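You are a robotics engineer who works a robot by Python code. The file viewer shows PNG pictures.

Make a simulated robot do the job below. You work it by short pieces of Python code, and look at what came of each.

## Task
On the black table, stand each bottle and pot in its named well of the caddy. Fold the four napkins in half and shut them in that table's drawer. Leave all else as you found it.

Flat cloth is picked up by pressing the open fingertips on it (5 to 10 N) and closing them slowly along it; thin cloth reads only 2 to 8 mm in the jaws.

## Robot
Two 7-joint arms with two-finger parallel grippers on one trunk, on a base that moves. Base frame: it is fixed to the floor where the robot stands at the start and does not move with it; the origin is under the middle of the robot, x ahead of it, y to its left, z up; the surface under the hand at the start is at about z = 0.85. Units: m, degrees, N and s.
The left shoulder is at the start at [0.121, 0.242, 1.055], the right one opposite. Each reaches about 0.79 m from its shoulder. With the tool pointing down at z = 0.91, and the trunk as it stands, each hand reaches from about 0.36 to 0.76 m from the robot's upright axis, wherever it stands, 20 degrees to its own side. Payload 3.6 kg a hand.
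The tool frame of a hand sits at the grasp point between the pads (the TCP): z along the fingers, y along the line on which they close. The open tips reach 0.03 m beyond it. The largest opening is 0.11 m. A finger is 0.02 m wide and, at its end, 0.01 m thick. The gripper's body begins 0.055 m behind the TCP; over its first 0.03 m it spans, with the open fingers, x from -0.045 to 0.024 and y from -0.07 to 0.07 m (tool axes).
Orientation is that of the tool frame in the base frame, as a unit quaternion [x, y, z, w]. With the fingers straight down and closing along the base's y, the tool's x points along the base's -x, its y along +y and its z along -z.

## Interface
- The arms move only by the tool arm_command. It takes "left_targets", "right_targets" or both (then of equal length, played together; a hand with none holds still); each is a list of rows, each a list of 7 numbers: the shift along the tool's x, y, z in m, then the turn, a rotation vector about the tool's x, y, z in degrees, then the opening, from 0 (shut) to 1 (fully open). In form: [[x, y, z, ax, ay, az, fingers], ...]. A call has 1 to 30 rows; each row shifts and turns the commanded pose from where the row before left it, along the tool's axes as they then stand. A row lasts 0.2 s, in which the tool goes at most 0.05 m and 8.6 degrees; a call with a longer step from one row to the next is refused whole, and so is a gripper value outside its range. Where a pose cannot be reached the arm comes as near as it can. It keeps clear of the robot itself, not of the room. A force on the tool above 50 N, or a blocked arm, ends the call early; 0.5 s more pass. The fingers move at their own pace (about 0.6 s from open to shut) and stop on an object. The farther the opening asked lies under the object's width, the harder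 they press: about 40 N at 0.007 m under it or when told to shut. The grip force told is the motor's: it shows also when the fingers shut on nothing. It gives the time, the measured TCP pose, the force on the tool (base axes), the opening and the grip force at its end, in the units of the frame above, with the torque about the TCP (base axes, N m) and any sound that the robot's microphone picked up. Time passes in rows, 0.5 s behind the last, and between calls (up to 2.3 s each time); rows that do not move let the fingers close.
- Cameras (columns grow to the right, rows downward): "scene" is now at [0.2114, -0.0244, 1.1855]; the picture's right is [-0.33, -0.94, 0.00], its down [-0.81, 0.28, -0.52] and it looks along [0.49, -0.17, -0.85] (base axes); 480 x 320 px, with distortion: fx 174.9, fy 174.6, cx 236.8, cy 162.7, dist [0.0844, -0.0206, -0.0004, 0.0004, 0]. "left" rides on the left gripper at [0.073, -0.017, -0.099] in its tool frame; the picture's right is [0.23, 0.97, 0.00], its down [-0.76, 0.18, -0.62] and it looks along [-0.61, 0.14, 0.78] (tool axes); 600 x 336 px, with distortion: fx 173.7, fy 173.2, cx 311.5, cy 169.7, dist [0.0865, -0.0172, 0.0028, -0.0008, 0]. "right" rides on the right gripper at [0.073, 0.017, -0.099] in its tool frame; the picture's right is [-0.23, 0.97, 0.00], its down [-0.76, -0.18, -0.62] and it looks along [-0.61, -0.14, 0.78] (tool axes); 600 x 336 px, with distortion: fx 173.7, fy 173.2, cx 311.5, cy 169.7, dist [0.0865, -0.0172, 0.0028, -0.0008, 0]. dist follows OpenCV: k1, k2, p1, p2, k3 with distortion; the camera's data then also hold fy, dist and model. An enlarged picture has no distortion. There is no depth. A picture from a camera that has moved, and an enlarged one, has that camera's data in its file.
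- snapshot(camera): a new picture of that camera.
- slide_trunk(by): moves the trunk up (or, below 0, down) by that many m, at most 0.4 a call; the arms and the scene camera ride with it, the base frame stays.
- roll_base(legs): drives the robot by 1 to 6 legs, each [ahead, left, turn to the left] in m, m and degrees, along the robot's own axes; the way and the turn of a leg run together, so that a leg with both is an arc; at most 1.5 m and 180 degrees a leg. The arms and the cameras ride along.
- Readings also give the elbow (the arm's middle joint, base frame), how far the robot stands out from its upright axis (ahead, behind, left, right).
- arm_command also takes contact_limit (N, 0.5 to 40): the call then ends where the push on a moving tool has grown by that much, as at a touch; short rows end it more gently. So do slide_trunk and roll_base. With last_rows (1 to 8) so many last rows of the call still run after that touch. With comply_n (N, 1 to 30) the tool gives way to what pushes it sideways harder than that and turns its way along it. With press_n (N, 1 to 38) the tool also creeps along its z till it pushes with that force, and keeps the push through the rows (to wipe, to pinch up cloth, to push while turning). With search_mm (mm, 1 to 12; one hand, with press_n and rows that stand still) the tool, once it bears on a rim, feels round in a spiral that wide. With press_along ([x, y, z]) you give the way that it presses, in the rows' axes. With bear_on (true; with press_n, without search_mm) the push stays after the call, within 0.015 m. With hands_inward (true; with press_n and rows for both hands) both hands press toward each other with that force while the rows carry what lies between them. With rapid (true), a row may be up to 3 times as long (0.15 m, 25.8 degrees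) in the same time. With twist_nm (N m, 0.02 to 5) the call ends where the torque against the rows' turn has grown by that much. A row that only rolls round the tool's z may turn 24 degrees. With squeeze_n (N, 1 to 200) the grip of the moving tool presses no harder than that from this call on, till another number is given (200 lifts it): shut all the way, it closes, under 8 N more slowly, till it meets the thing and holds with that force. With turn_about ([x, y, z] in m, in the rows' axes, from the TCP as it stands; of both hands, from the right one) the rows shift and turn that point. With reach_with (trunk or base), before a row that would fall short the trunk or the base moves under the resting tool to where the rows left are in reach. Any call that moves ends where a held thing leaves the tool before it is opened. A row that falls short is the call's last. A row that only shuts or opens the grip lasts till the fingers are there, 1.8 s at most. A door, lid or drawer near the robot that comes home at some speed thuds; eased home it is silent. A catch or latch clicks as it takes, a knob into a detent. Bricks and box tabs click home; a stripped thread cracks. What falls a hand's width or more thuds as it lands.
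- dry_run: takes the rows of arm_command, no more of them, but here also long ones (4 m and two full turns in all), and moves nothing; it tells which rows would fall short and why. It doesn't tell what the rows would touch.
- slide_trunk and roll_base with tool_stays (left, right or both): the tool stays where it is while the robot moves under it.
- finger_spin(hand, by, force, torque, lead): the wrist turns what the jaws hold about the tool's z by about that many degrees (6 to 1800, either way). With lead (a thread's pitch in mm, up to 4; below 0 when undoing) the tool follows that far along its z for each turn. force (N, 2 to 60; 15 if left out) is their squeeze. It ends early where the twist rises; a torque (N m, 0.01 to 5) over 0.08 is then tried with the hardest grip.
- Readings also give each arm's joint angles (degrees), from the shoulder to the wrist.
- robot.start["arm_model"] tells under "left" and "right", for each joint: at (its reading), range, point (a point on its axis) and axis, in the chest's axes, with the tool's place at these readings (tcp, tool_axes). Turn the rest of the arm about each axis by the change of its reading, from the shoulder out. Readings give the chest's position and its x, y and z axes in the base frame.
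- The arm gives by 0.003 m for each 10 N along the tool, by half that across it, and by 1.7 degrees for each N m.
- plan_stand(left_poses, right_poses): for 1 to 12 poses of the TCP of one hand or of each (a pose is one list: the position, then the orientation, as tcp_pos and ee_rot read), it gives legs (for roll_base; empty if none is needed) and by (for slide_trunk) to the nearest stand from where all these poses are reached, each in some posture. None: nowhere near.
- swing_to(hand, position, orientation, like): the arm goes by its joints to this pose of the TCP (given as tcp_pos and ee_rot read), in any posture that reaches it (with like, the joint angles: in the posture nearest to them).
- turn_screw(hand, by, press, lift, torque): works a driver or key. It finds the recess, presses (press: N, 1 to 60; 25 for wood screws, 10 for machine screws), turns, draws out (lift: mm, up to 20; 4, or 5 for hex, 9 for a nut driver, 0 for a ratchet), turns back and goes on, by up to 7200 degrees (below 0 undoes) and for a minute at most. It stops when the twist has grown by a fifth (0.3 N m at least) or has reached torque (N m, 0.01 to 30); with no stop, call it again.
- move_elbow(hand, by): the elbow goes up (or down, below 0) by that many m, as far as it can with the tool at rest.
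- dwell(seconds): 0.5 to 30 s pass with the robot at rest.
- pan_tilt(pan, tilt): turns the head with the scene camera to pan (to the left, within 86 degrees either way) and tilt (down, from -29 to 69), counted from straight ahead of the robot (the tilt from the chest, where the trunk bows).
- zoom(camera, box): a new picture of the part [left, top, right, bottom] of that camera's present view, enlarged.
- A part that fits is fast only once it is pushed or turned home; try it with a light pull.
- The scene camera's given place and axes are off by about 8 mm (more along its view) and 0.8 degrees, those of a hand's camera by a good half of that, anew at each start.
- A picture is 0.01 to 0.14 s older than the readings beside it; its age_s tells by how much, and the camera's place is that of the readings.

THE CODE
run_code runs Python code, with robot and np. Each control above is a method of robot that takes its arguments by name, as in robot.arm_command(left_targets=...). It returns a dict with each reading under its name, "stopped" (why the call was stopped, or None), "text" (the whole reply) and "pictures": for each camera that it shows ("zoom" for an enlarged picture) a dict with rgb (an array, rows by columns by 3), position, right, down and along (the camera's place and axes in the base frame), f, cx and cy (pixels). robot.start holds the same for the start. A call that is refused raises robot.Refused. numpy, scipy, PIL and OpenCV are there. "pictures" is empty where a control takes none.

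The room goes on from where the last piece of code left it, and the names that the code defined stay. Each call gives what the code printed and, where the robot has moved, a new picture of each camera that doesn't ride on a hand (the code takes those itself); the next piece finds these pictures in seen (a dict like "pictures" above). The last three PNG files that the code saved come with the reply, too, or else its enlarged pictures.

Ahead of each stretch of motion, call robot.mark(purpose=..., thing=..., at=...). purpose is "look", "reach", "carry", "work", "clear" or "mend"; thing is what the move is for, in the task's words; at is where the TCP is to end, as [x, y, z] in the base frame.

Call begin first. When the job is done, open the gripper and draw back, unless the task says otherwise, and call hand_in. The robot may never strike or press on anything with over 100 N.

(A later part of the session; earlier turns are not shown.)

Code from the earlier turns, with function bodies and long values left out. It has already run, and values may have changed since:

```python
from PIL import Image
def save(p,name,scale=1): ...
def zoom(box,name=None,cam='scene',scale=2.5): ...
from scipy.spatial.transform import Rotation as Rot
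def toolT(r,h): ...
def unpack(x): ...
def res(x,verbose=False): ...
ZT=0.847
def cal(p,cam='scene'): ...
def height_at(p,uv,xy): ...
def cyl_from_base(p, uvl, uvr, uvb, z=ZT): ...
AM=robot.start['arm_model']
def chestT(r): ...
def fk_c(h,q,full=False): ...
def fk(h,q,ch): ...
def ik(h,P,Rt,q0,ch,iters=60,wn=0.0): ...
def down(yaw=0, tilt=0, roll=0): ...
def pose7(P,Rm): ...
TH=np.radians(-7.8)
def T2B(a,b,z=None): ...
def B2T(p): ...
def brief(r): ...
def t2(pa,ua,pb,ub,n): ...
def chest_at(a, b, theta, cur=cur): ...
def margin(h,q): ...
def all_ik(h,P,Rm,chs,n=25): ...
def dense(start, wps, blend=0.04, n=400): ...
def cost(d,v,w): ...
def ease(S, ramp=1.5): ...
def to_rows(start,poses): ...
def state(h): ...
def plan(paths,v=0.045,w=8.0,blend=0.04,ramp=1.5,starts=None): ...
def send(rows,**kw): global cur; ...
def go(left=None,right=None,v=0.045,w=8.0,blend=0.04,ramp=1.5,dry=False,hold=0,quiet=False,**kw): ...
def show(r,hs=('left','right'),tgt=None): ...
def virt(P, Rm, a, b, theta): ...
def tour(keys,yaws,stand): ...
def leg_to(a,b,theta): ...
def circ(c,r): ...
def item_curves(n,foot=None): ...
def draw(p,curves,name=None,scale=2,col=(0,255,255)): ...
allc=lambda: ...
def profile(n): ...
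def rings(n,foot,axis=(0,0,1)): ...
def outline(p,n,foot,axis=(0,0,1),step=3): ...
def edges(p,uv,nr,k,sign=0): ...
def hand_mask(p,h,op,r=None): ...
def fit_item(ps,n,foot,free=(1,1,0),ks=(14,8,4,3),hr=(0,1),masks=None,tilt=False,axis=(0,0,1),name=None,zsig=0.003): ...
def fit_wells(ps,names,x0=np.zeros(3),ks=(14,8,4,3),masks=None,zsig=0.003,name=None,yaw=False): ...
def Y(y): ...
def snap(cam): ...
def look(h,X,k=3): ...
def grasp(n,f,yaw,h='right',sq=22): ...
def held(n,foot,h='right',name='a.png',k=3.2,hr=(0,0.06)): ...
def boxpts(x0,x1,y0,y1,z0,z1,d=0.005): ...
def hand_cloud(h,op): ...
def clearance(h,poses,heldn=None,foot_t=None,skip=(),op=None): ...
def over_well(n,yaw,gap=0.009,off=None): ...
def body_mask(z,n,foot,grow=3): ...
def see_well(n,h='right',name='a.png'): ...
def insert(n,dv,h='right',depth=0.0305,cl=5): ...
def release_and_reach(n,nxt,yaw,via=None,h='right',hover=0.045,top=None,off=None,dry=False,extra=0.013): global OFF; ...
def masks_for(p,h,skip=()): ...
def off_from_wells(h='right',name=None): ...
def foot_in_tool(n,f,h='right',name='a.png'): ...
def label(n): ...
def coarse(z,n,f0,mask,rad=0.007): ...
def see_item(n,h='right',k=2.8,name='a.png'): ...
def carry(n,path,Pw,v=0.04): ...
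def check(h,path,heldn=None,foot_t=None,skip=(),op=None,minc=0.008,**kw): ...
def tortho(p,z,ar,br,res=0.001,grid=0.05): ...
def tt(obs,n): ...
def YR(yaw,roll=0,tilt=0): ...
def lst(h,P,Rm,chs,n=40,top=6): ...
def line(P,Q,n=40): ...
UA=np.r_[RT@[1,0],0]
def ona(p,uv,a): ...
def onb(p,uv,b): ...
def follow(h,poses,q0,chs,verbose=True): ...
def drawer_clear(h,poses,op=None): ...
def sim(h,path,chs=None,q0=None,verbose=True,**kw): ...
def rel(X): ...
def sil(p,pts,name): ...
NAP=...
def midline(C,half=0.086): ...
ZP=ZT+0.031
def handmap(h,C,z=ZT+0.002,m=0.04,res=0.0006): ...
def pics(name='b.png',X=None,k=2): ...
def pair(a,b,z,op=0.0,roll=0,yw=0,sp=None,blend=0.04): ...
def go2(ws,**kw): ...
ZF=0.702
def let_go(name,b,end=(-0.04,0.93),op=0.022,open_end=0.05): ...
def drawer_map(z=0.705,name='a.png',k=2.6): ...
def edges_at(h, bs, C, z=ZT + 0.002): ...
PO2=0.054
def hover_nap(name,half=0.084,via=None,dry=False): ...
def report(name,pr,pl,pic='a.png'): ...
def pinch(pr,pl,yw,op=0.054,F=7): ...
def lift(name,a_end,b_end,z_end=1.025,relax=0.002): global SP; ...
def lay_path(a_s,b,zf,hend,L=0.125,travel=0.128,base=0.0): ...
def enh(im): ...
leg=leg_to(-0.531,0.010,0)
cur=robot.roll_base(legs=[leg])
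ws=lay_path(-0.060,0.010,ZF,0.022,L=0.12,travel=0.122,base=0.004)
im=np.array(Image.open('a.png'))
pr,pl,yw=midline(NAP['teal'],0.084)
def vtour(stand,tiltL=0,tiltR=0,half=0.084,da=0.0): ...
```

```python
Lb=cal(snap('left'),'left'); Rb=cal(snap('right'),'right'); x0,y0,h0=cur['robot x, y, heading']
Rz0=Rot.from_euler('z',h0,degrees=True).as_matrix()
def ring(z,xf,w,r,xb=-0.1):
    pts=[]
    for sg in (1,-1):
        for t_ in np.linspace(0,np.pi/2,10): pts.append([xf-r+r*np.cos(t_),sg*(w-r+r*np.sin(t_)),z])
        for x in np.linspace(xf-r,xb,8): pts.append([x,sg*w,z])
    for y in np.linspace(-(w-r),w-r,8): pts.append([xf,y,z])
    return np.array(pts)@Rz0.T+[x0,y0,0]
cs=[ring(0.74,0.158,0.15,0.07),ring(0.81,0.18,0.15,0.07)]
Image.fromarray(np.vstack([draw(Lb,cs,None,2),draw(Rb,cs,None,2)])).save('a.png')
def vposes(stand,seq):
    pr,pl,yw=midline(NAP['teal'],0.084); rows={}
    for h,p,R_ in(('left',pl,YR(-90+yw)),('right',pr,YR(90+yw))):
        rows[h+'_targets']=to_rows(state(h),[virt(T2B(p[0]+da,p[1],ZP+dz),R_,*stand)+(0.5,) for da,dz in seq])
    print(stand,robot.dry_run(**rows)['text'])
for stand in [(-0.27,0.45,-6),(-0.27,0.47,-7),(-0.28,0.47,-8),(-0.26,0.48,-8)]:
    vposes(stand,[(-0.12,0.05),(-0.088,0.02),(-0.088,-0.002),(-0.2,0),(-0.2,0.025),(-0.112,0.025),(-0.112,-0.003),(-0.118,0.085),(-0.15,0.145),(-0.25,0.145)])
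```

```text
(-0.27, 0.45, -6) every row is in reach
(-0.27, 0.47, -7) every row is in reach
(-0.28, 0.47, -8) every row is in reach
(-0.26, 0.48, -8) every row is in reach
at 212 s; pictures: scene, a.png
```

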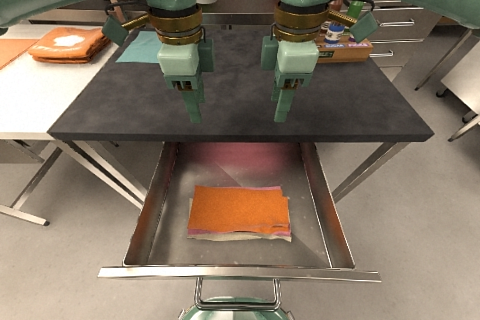

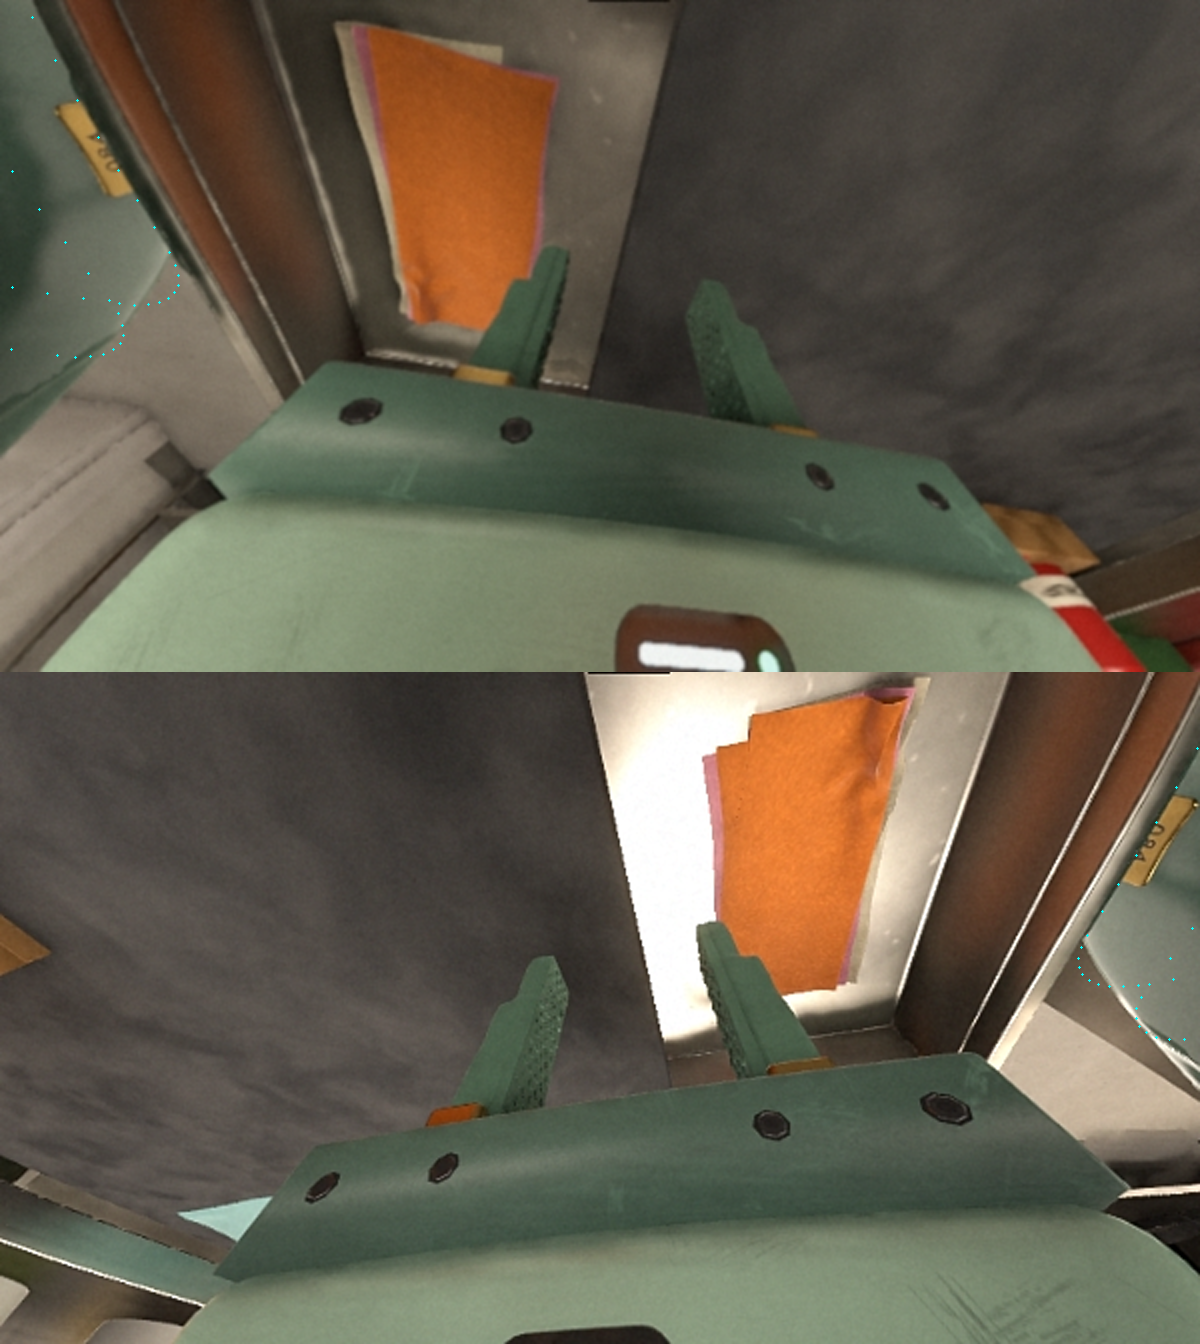

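```python
def legs_via(stands):
    pose=list(cur['robot x, y, heading']); out=[]
    for a,b,theta in stands:
        x0,y0,h0=pose; d=T2B(a,b)-[x0,y0]; c,s=np.cos(np.radians(h0)),np.sin(np.radians(h0))
        d=np.array([c*d[0]+s*d[1],-s*d[0]+c*d[1]]); th=np.radians(np.degrees(TH)+theta-h0)
        V=np.eye(2) if abs(th)<1e-4 else np.array([[np.sin(th),-(1-np.cos(th))],[1-np.cos(th),np.sin(th)]])/th
        w=np.linalg.solve(V,d); out.append([float(w[0]),float(w[1]),float(np.degrees(th))]); pose=[*T2B(a,b),np.degrees(TH)+theta]
    return out
name='teal'; pr,pl,yw=midline(NAP['teal'],0.084)
legs=legs_via([(-0.528,0.44,0),(-0.275,0.46,-7)]); print(legs)
robot.mark(purpose='reach', thing='teal napkin', at=list(map(float,T2B(pr[0]-0.086,pr[1],ZP))))
cur=robot.roll_base(legs=legs); print(cur['stopped'],B2T(cur['robot x, y, heading']),cur['robot x, y, heading']); show(cur)
if not cur['stopped']:
    pL=[(T2B(pl[0]-0.11,pl[1]+0.01,0.93),YR(-90+yw),PO2/0.11),(T2B(pl[0]-0.086,pl[1],ZP+0.02),YR(-90+yw),PO2/0.11)]
    pR=[(T2B(pr[0]-0.11,pr[1]+0.01,0.93),YR(90+yw),PO2/0.11),(T2B(pr[0]-0.086,pr[1],ZP+0.02),YR(90+yw),PO2/0.11)]
    d=go(left=pL,right=pR,dry=True)
    if 'every row is in reach' in d['text']:
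        r=go(left=pL,right=pR)
        el,er=report(name,pr,pl)
```

```text
[[0.005644765219501691, 0.42799398426294644, -0.39999999999999947], [0.251463496029346, 0.035430007246231375, -7.000000000000001]]
None [-0.2718  0.4662] [0.1913, 0.3988, -14.6]
t 219.3 stopped None chest [0.2921, 0.3716, 1.05]
  left [0.7245 0.3419 0.9505] tab [0.2642 0.4822]  F [-0.4, 0.1, -0.5] T [-0.03, -0.05, -0.01] op 0.0527 0.0 q [ 117.   24.  -85.   95.  141. -121.   24.]
  right [0.6827 0.1779 0.9487] tab [0.245  0.3141]  F [0.2, 0.0, -0.3] T [0.01, 0.03, 0.01] op 0.055 0.2 q [ 116.   25.  -84.   96.  141. -123.   25.]
6 rows: every row is in reach
t 220.9 stopped None chest [0.2919, 0.372, 1.0501]
  left [0.8121 0.2366 0.8984] tab [0.3653 0.3898] err mm [-0.6 -0.1  0.4] deg [ 0.25  0.06 -0.14] F [-0.2, 0.0, -0.1] T [-0.01, -0.02, 0.0] op 0.0527 0.1 q [ 109.   -3.  -83.   46.  127. -119.    5.]
  right [0.7868 0.0704 0.8979] tab [0.3628 0.2217] err mm [-0.2 -0.3 -0.1] deg [0.   0.   0.02] F [0.0, 0.1, -0.2] T [-0.01, 0.02, 0.01] op 0.055 0.0 q [ 105.   22.  -75.   63.  126. -126.  -11.]
  >> left joints allow a turn about the tool's z of: [190.0, -180.0]
  >> right joints allow a turn about the tool's z of: [210.0, -180.0]
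left hand a 0.3653 near [0.3296 0.3319 0.3242 0.336 ] far [0.5833 0.5831 0.583  0.5835] mid [0.4564 0.4575 0.4536 0.4598] len [0.2538 0.2512 0.2588 0.2474]
right hand a 0.3628 near [0.3242 0.3266 0.3332 0.3335] far [0.5731 0.5712 0.5719 0.5733] mid [0.4487 0.4489 0.4526 0.4534] len [0.2489 0.2446 0.2387 0.2398]
at 221 s; pictures: scene, a.png
```

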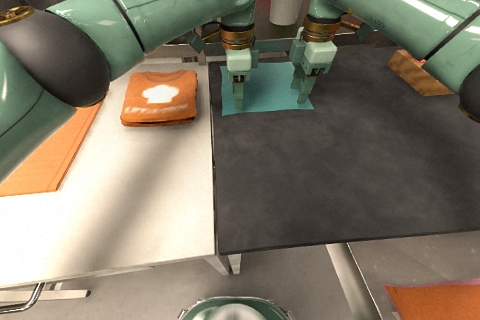

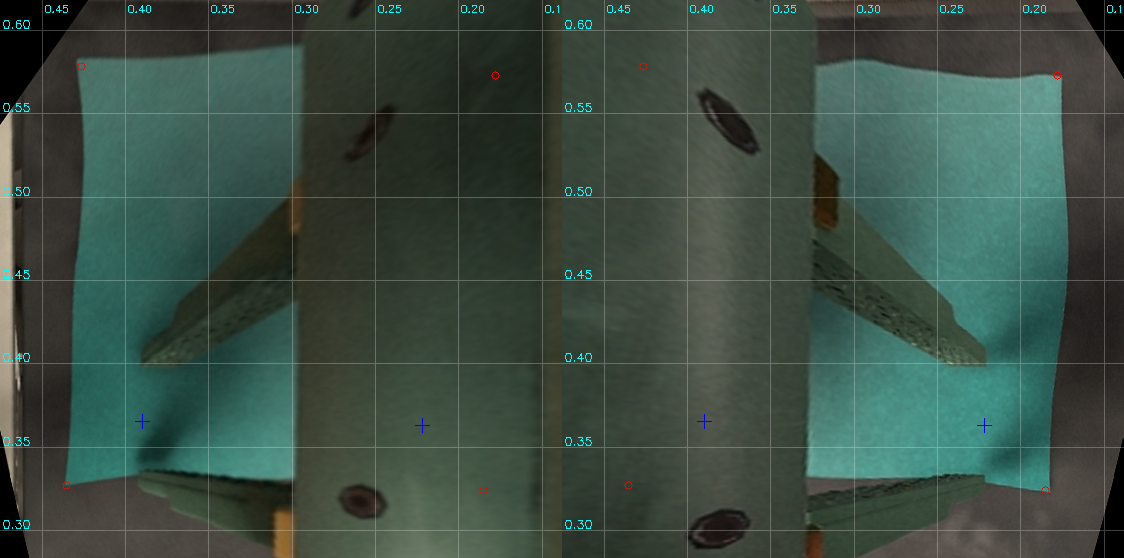

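```python
robot.mark(purpose='work', thing='teal napkin', at=list(map(float,T2B(0.273,pr[1],ZP))))
r=go(left=[(T2B(0.376,pl[1],ZT+0.0365),YR(-90+yw),PO2/0.11)],right=[(T2B(0.373,pr[1],ZT+0.0345),YR(90+yw),PO2/0.11)],v=0.015,quiet=True)
steps=[0,0,0,0.005,0.009]+[0.012]*6+[0.009,0.005]
rows={}
for h in('left','right'):
    t,Rm=toolT(cur,h); rows[h]=[[*map(float,(Rm.T@(-s*UA))*[1,1,0]),0,0,0,PO2/0.11] for s in steps]
r=send(rows,press_n=4); show(r)
NAP['teal2']=[(a-0.10,b) for a,b in NAP['teal']]
el,er=report('teal2',pr,pl)
```

```text
t 225.2 stopped None chest [0.2918, 0.3721, 1.0501]
  left [0.7251 0.2492 0.8821] tab [0.2774 0.3905]  F [3.1, -1.8, 5.1] T [0.0, 0.05, 0.02] op 0.0546 0.2 q [ 109.    8.  -87.   80.  128. -114.   26.]
  right [0.6984 0.0834 0.8781] tab [0.2734 0.2226]  F [3.6, -0.6, 4.2] T [0.03, 0.13, 0.03] op 0.054 0.1 q [ 102.   36.  -79.   94.  129. -122.    4.]
  >> left joints allow a turn about the tool's z of: [220.0, -180.0]
  >> right joints allow a turn about the tool's z of: [210.0, -200.0]
left hand a 0.2774 near [0.2311 0.2342 0.2348 0.248 ] far [0.4841 0.4841 0.4847 0.4857] mid [0.3576 0.3591 0.3597 0.3668] len [0.253  0.2499 0.2499 0.2377]
right hand a 0.2734 near [0.228  0.2301 0.2317 0.2462] far [0.4745 0.4721 0.4722 0.473 ] mid [0.3513 0.3511 0.352  0.3596] len [0.2465 0.242  0.2405 0.2268]
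at 225 s; pictures: scene, a.png
```

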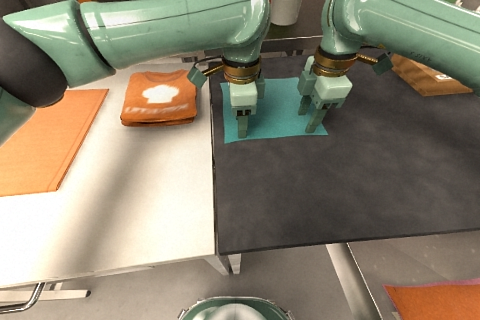

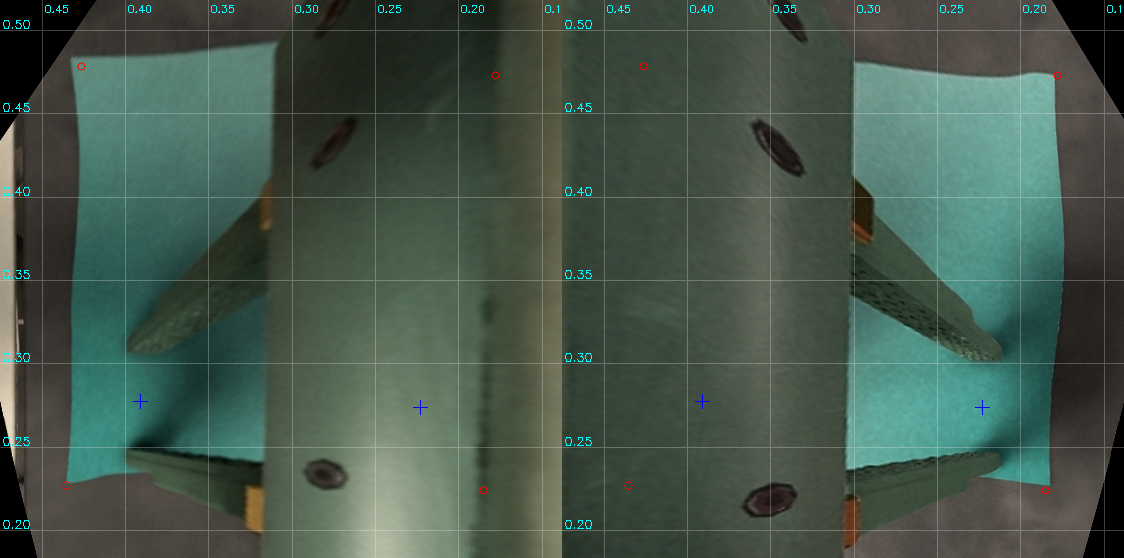

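```python
name='teal2'; PO3=0.046
pl=np.array([0.362,0.391]); pr=np.array([0.348,0.219])
robot.mark(purpose='reach', thing='teal napkin', at=list(map(float,T2B(*pr,ZP))))
tl,_=toolT(cur,'left'); tr,_=toolT(cur,'right')
r=go(left=[(tl+[0,0,0.024],None,None,0.012),(T2B(*pl,ZP+0.026),YR(-90+yw),PO3/0.11)],right=[(tr+[0,0,0.026],None,None,0.012),(T2B(*pr,ZP+0.026),YR(90+yw),PO3/0.11)],v=0.03)
el,er=report(name,pr,pl)
```

```text
t 226.7 stopped None chest [0.2919, 0.3721, 1.0501]
  left [0.8071 0.2392 0.9014] tab [0.36   0.3917] err mm [-1.9  0.9 -2.6] deg [0.02 0.32 0.02] F [-0.2, 0.0, -0.3] T [-0.01, -0.04, 0.0] op 0.0458 0.0 q [ 109.   -2.  -83.   49.  128. -119.    7.]
  right [0.7712 0.0701 0.9019] tab [0.3474 0.2193] err mm [-0.6  0.4 -2.1] deg [-0.3   0.35 -0.14] F [0.2, -0.1, 0.0] T [0.02, 0.04, 0.02] op 0.047 0.0 q [ 106.   25.  -77.   69.  129. -126.   -8.]
  >> left joints allow a turn about the tool's z of: [190.0, -180.0]
  >> right joints allow a turn about the tool's z of: [210.0, -180.0]
left hand a 0.36 near [0.2301 0.2332 0.2346 0.2356] far [0.4815 0.4817 0.4823 0.4829] mid [0.3558 0.3575 0.3584 0.3593] len [0.2514 0.2485 0.2477 0.2473]
right hand a 0.3474 near [0.2285 0.2307 0.2328 0.2345] far [0.4785 0.4771 0.4766 0.4777] mid [0.3535 0.3539 0.3547 0.3561] len [0.25   0.2464 0.2438 0.2432]
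at 227 s; pictures: scene, a.png
```

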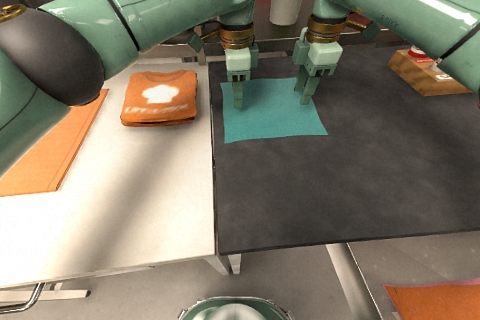

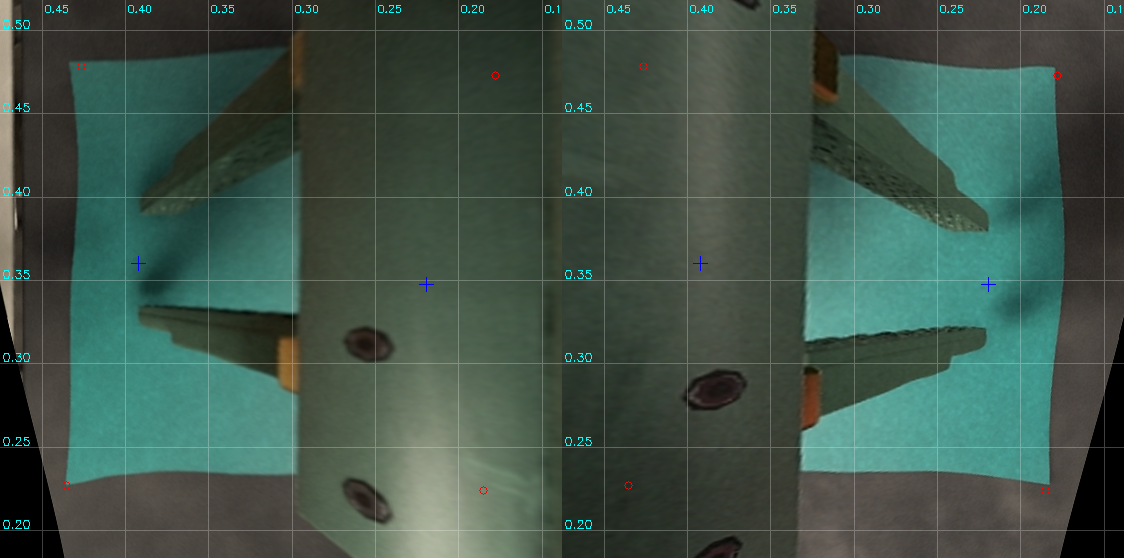

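```python
pl=np.array([0.362,0.392]); pr=np.array([0.3505,0.219])
robot.mark(purpose='work', thing='teal napkin', at=list(map(float,T2B(*pr,ZP))))
r=pinch(pr,pl,yw,op=PO3)
el2,er2=report(name,pr,pl,'c.png'); print('moved left',(el2-el).mean(0),'right',(er2-er).mean(0))
pics(X=T2B(0.355,0.305,0.87),k=3.2)
```

```text
t 231.3 stopped None chest [0.2905, 0.3726, 1.0502]
  left [0.809  0.239  0.8817] tab [0.3619 0.3917]  F [-0.1, -0.1, 5.9] T [0.01, 0.01, 0.0] op 0.0084 23.6 q [ 107.   -2.  -83.   49.  124. -117.    5.]
  right [0.7727 0.0701 0.8784] tab [0.3488 0.2195]  F [-3.5, 0.9, 7.5] T [-0.05, 0.21, -0.02] op 0.0017 39.8 q [ 102.   25.  -76.   69.  124. -123.  -10.]
  >> left joints allow a turn about the tool's z of: [190.0, -190.0]
  >> right joints allow a turn about the tool's z of: [210.0, -180.0]
left hand a 0.3619 near [0.2438 0.2473 0.2492 0.2507] far [0.4626 0.463  0.4637 0.4648] mid [0.3532 0.3551 0.3564 0.3578] len [0.2188 0.2158 0.2145 0.2141]
right hand a 0.3488 near [0.2507 0.2523 0.2534 0.2544] far [0.4644 0.4632 0.4624 0.4626] mid [0.3575 0.3578 0.3579 0.3585] len [0.2137 0.211  0.2089 0.2082]
moved left [ 0.0143 -0.0186] right [ 0.0211 -0.0143]
at 231 s; pictures: scene, c.png, b.png, a.png
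```

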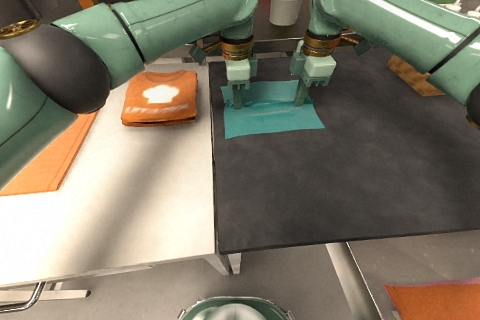

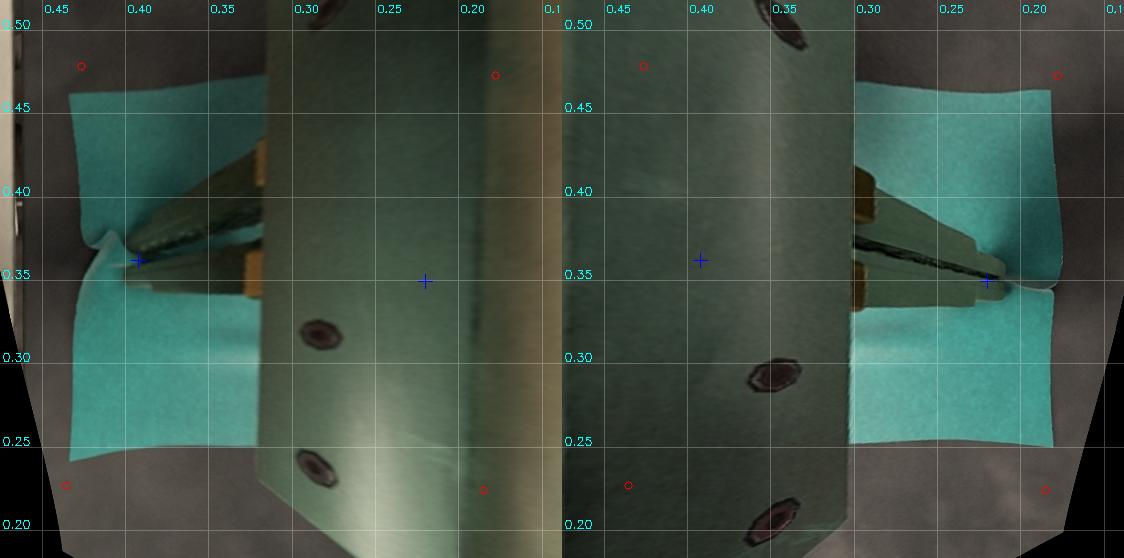

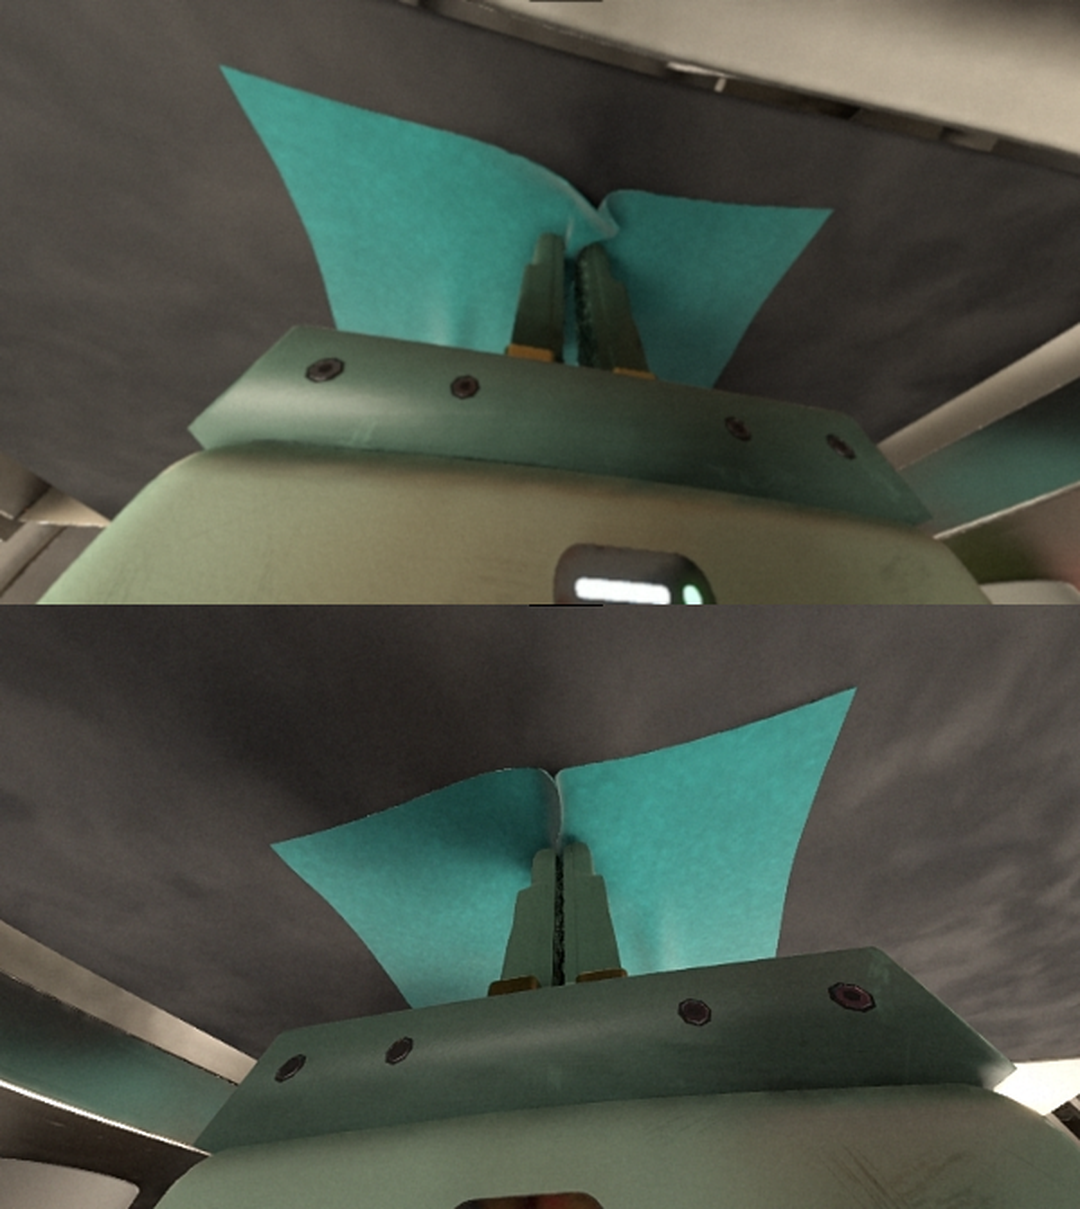

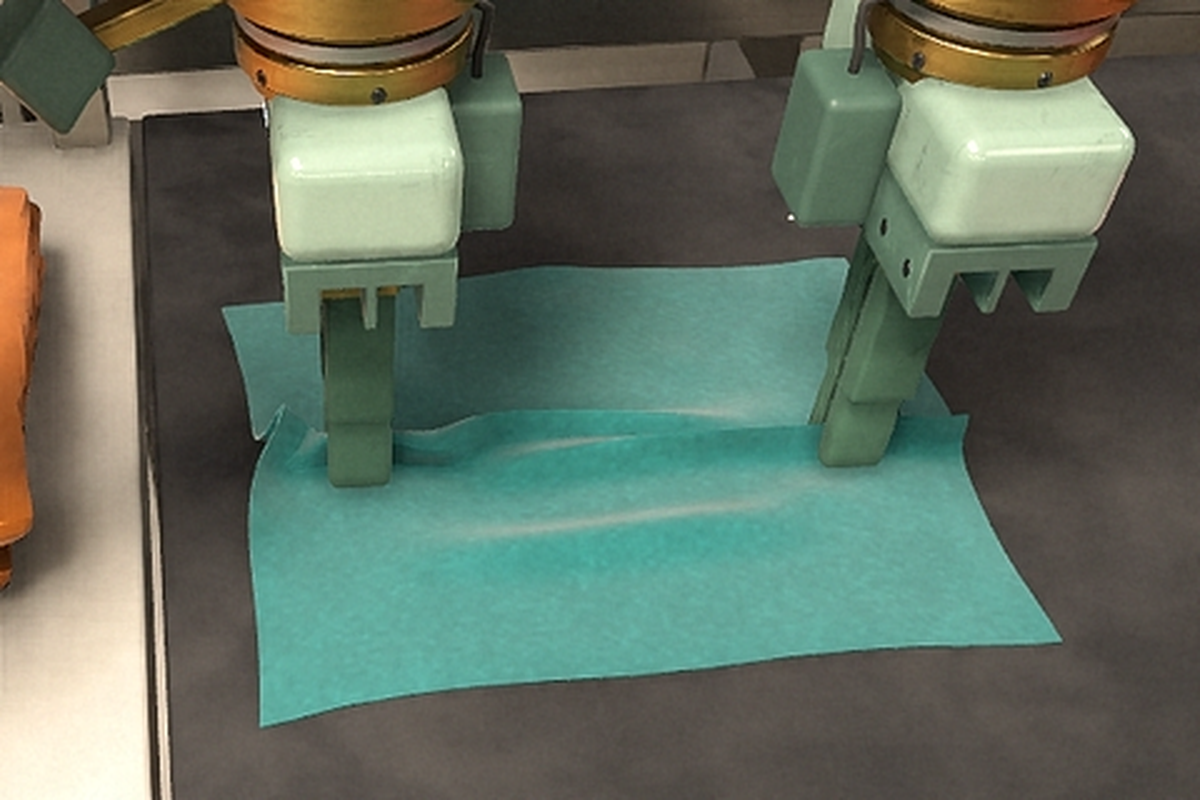

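```python
robot.mark(purpose='mend', thing='teal napkin', at=list(map(float,T2B(0.347,pl[1],ZP))))
rows=[[0,0,0,0,0,0,o/0.11] for o in (0.02,0.032,0.044)]
r=send({'left':rows},press_n=6); show(r,['left'])
tl,_=toolT(cur,'left')
r=go(left=[(tl+[0,0,0.014],None,0.044/0.11,0.006),(T2B(0.348,pl[1],ZP+0.02),YR(-90+yw),0.05/0.11)],v=0.015)
el3,er3=report(name,pr,pl,'c.png')
pics(X=T2B(0.355,0.305,0.87),k=3.2)
```

```text
t 232.7 stopped None chest [0.2906, 0.3725, 1.0502]
  left [0.8089 0.2387 0.8817] tab [0.3618 0.3914]  F [-0.1, 0.6, 5.5] T [-0.02, 0.01, -0.01] op 0.0433 0.0 q [ 107.   -2.  -83.   49.  124. -117.    5.]
  >> left joints allow a turn about the tool's z of: [190.0, -190.0]
t 234.7 stopped None chest [0.2909, 0.3724, 1.0501]
  left [0.7964 0.2407 0.8941] tab [0.3492 0.3917] err mm [ 1.1 -0.4 -3.9] deg [0.1  0.24 0.18] F [-0.2, -0.1, -0.4] T [0.0, -0.03, -0.01] op 0.0496 0.0 q [ 108.    0.  -83.   54.  128. -119.   10.]
  >> left joints allow a turn about the tool's z of: [200.0, -180.0]
left hand a 0.3492 near [0.2434 0.2471 0.2491 0.2504] far [0.4632 0.4637 0.4645 0.4659] mid [0.3533 0.3554 0.3568 0.3581] len [0.2198 0.2166 0.2154 0.2154]
right hand a 0.349 near [0.2508 0.2523 0.2534 0.2543] far [0.4659 0.4646 0.4639 0.4644] mid [0.3583 0.3585 0.3587 0.3594] len [0.2151 0.2123 0.2105 0.2101]
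at 235 s; pictures: scene, c.png, b.png, a.png
```

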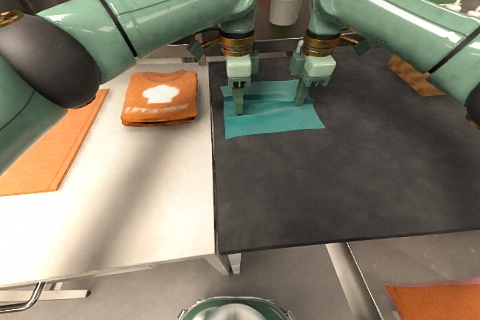

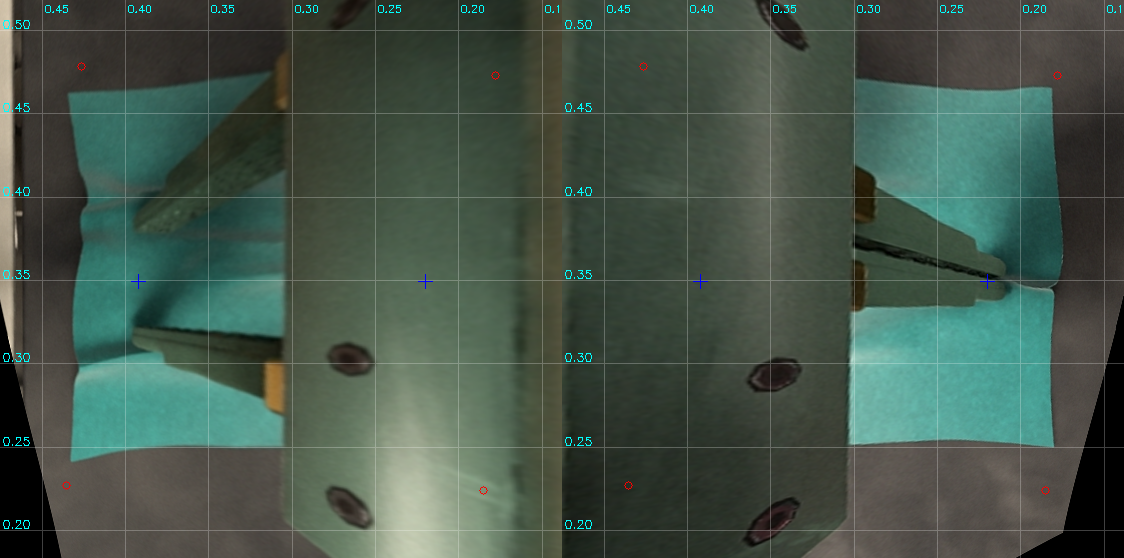

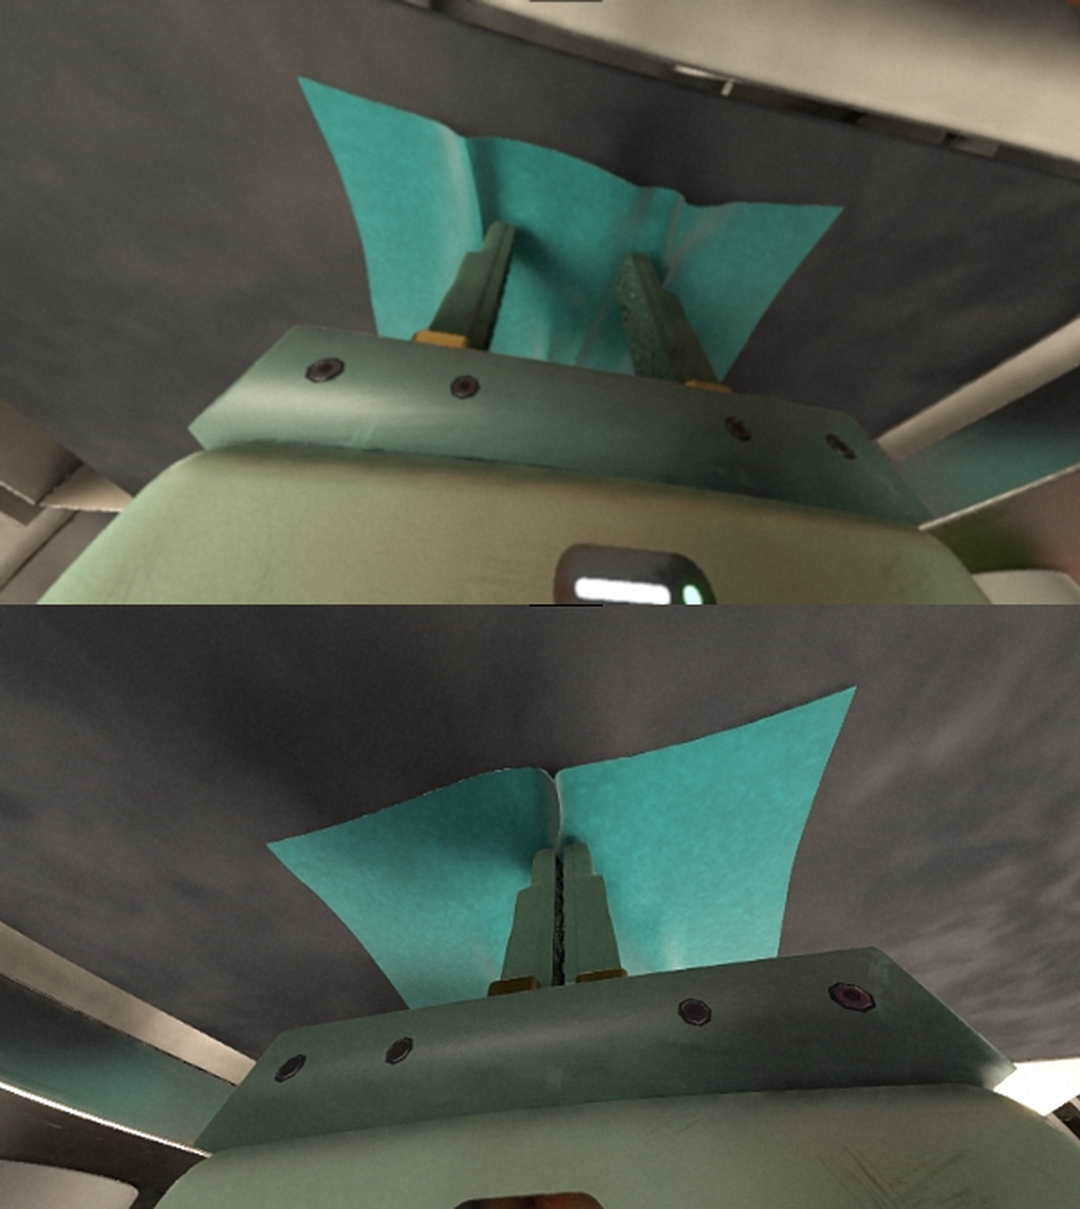

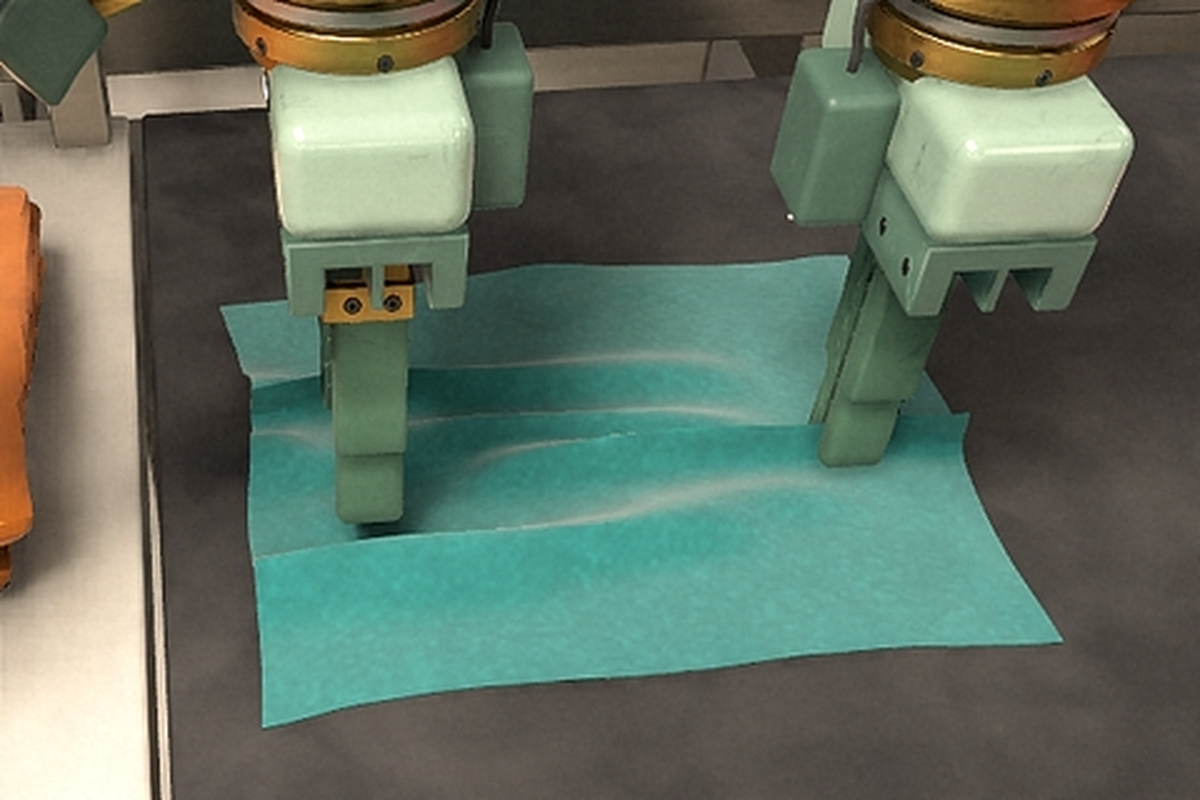

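```python
pl=B2T(cur['left_tcp_pos'])[:2]; pr=B2T(cur['right_tcp_pos'])[:2]; print(pl,pr)
el,er=report('teal2',pr,pl,'c.png')
pics('b.png',X=T2B(0.35,0.31,ZT),k=3)
```

```text
[0.3492 0.3917] [0.349  0.2195]
left hand a 0.3492 near [0.2435 0.2472 0.2491 0.2504] far [0.4632 0.4638 0.4645 0.4659] mid [0.3533 0.3555 0.3568 0.3582] len [0.2197 0.2166 0.2154 0.2155]
right hand a 0.349 near [0.2508 0.2524 0.2535 0.2543] far [0.466  0.4646 0.4639 0.4644] mid [0.3584 0.3585 0.3587 0.3594] len [0.2151 0.2122 0.2104 0.2101]
at 235 s; pictures: c.png, b.png, a.png
```

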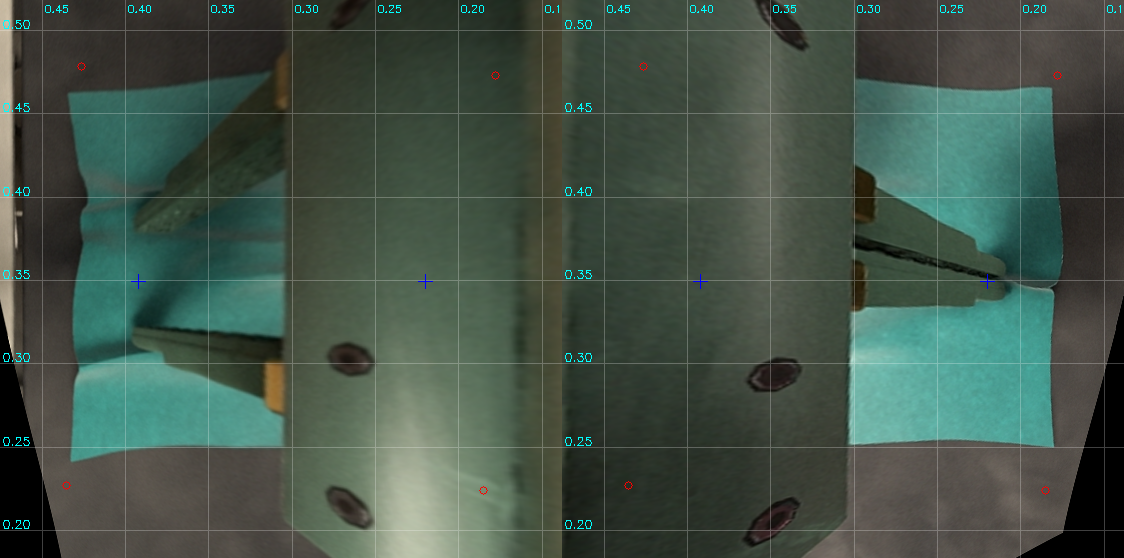

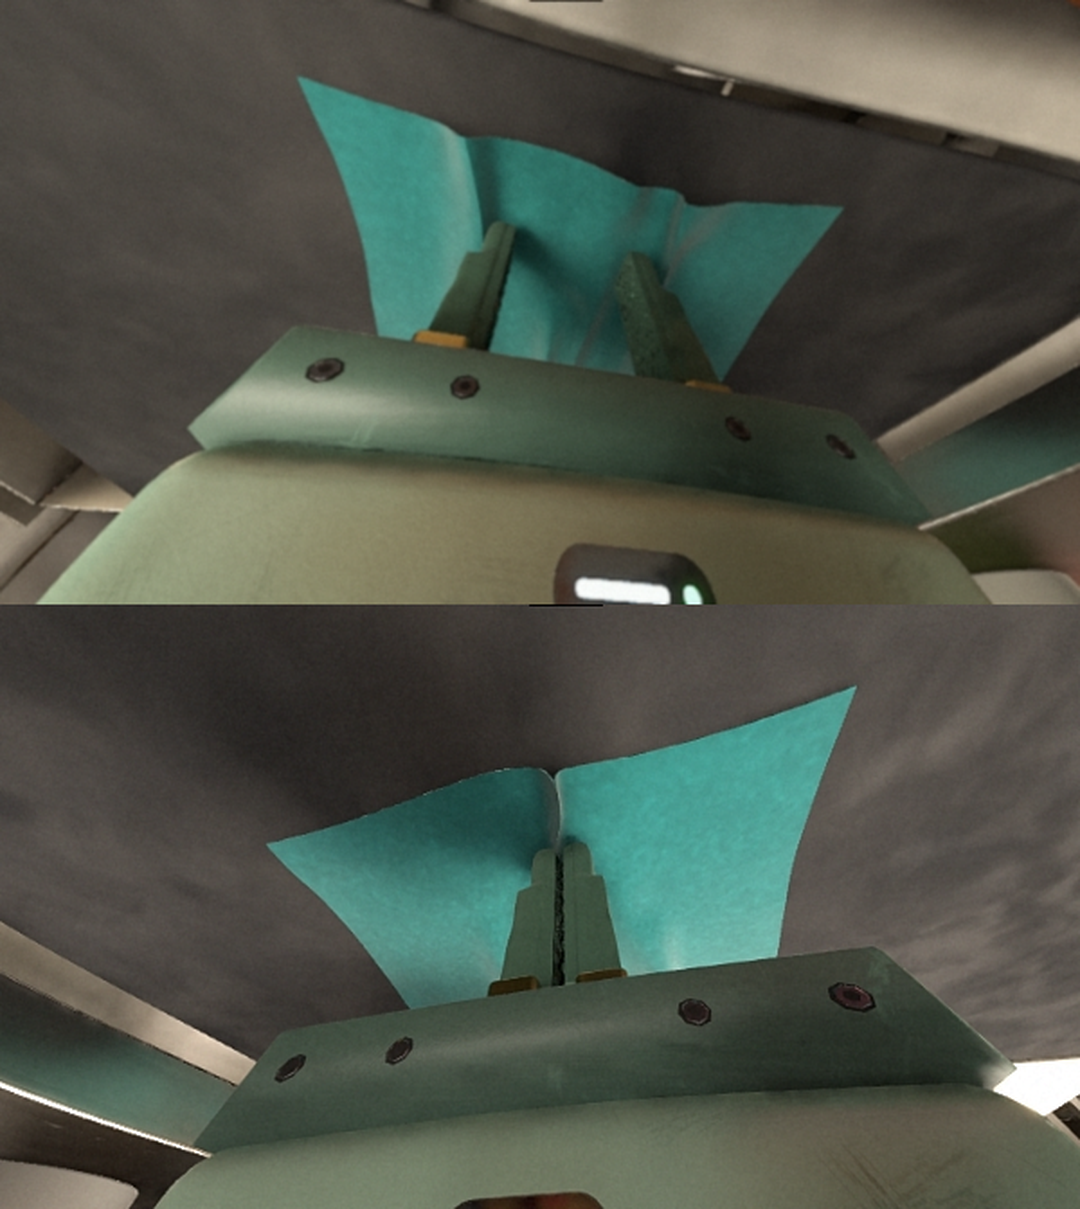

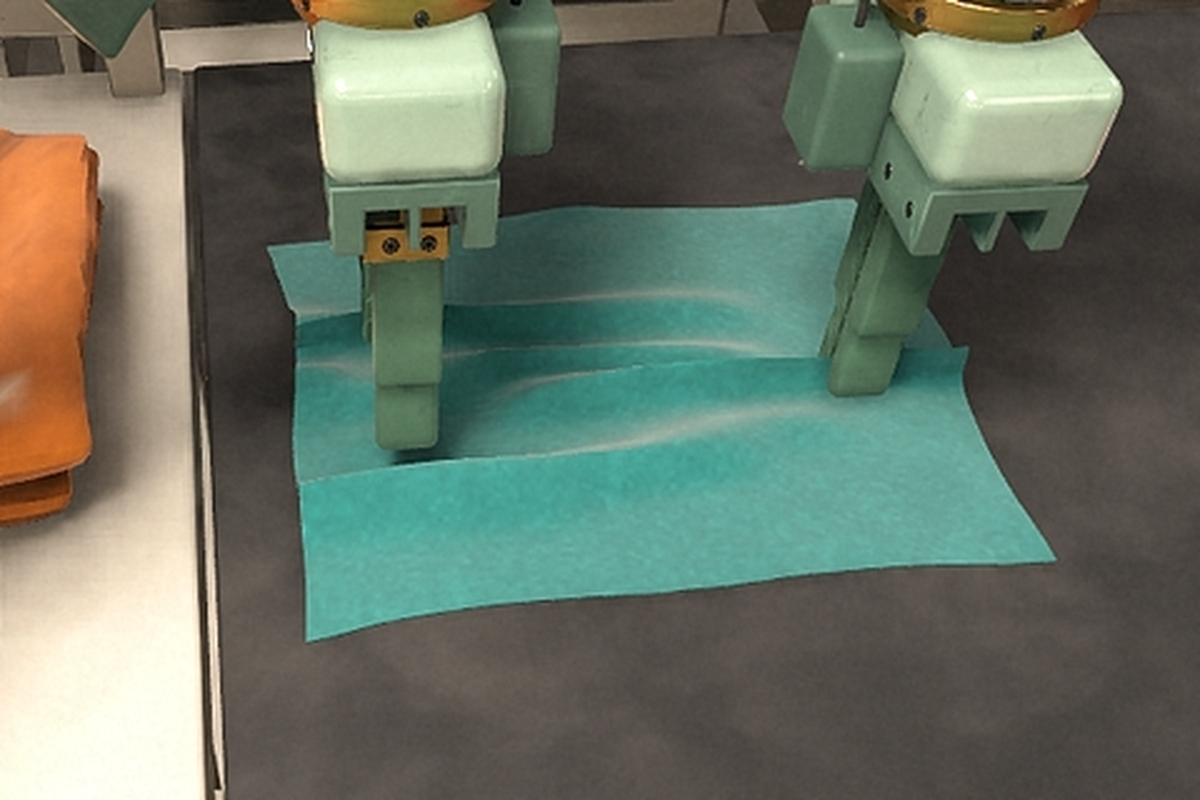

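```python
pl=np.array([0.3475,0.3917]); op=0.05
robot.mark(purpose='mend', thing='teal napkin', at=list(map(float,T2B(*pl,ZP))))
r=go(left=[(T2B(*pl,ZT+0.0365),YR(-90+yw),op/0.11)],v=0.012,quiet=True)
ops=[op]*3+list(np.linspace(op,0.014,6)[1:])+[0]
rows=[[0,0,0,0,0,0,float(o/0.11)] for o in ops]
r=send({'left':rows},press_n=7); brief(r)
pl=B2T(cur['left_tcp_pos'])[:2]; pr=B2T(cur['right_tcp_pos'])[:2]; print(pl,pr)
el,er=report('teal2',pr,pl,'c.png')
pics('b.png',X=T2B(0.35,0.31,ZT),k=3)
```

```text
t 239.1 stopped None base [0.1912, 0.3989, -14.6] chest [0.2905, 0.3726, 1.0502] out [0.71, 0.3, 0.3, 0.42]
  left [0.7949, 0.2406, 0.8817] [0.759, 0.651, 0.0, 0.004] F [0.2, 0.2, 7.7] T [0.04, 0.0, 0.0] op 0.0021 40.4 q [106.9, 0.9, -83.3, 56.2, 124.9, -116.7, 9.7]
  right [0.7729, 0.0702, 0.8784] [-0.652, 0.758, -0.001, 0.002] F [-3.2, 0.2, 7.5] T [-0.03, 0.15, -0.01] op 0.0017 39.9 q [102.3, 24.6, -76.2, 68.8, 124.2, -123.0, -10.2]
  >> left joints allow a turn about the tool's z of: [200.0, -190.0]
[0.3477 0.3914] [0.349  0.2196]
left hand a 0.3477 near [0.2574 0.2594 0.2599 0.26  ] far [0.4553 0.4566 0.4583 0.4607] mid [0.3563 0.358  0.3591 0.3604] len [0.1979 0.1972 0.1984 0.2007]
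right hand a 0.349 near [0.2497 0.252  0.2541 0.2558] far [0.4674 0.466  0.4642 0.4639] mid [0.3586 0.359  0.3591 0.3599] len [0.2177 0.214  0.21   0.2081]
at 239 s; pictures: scene, c.png, b.png, a.png
```

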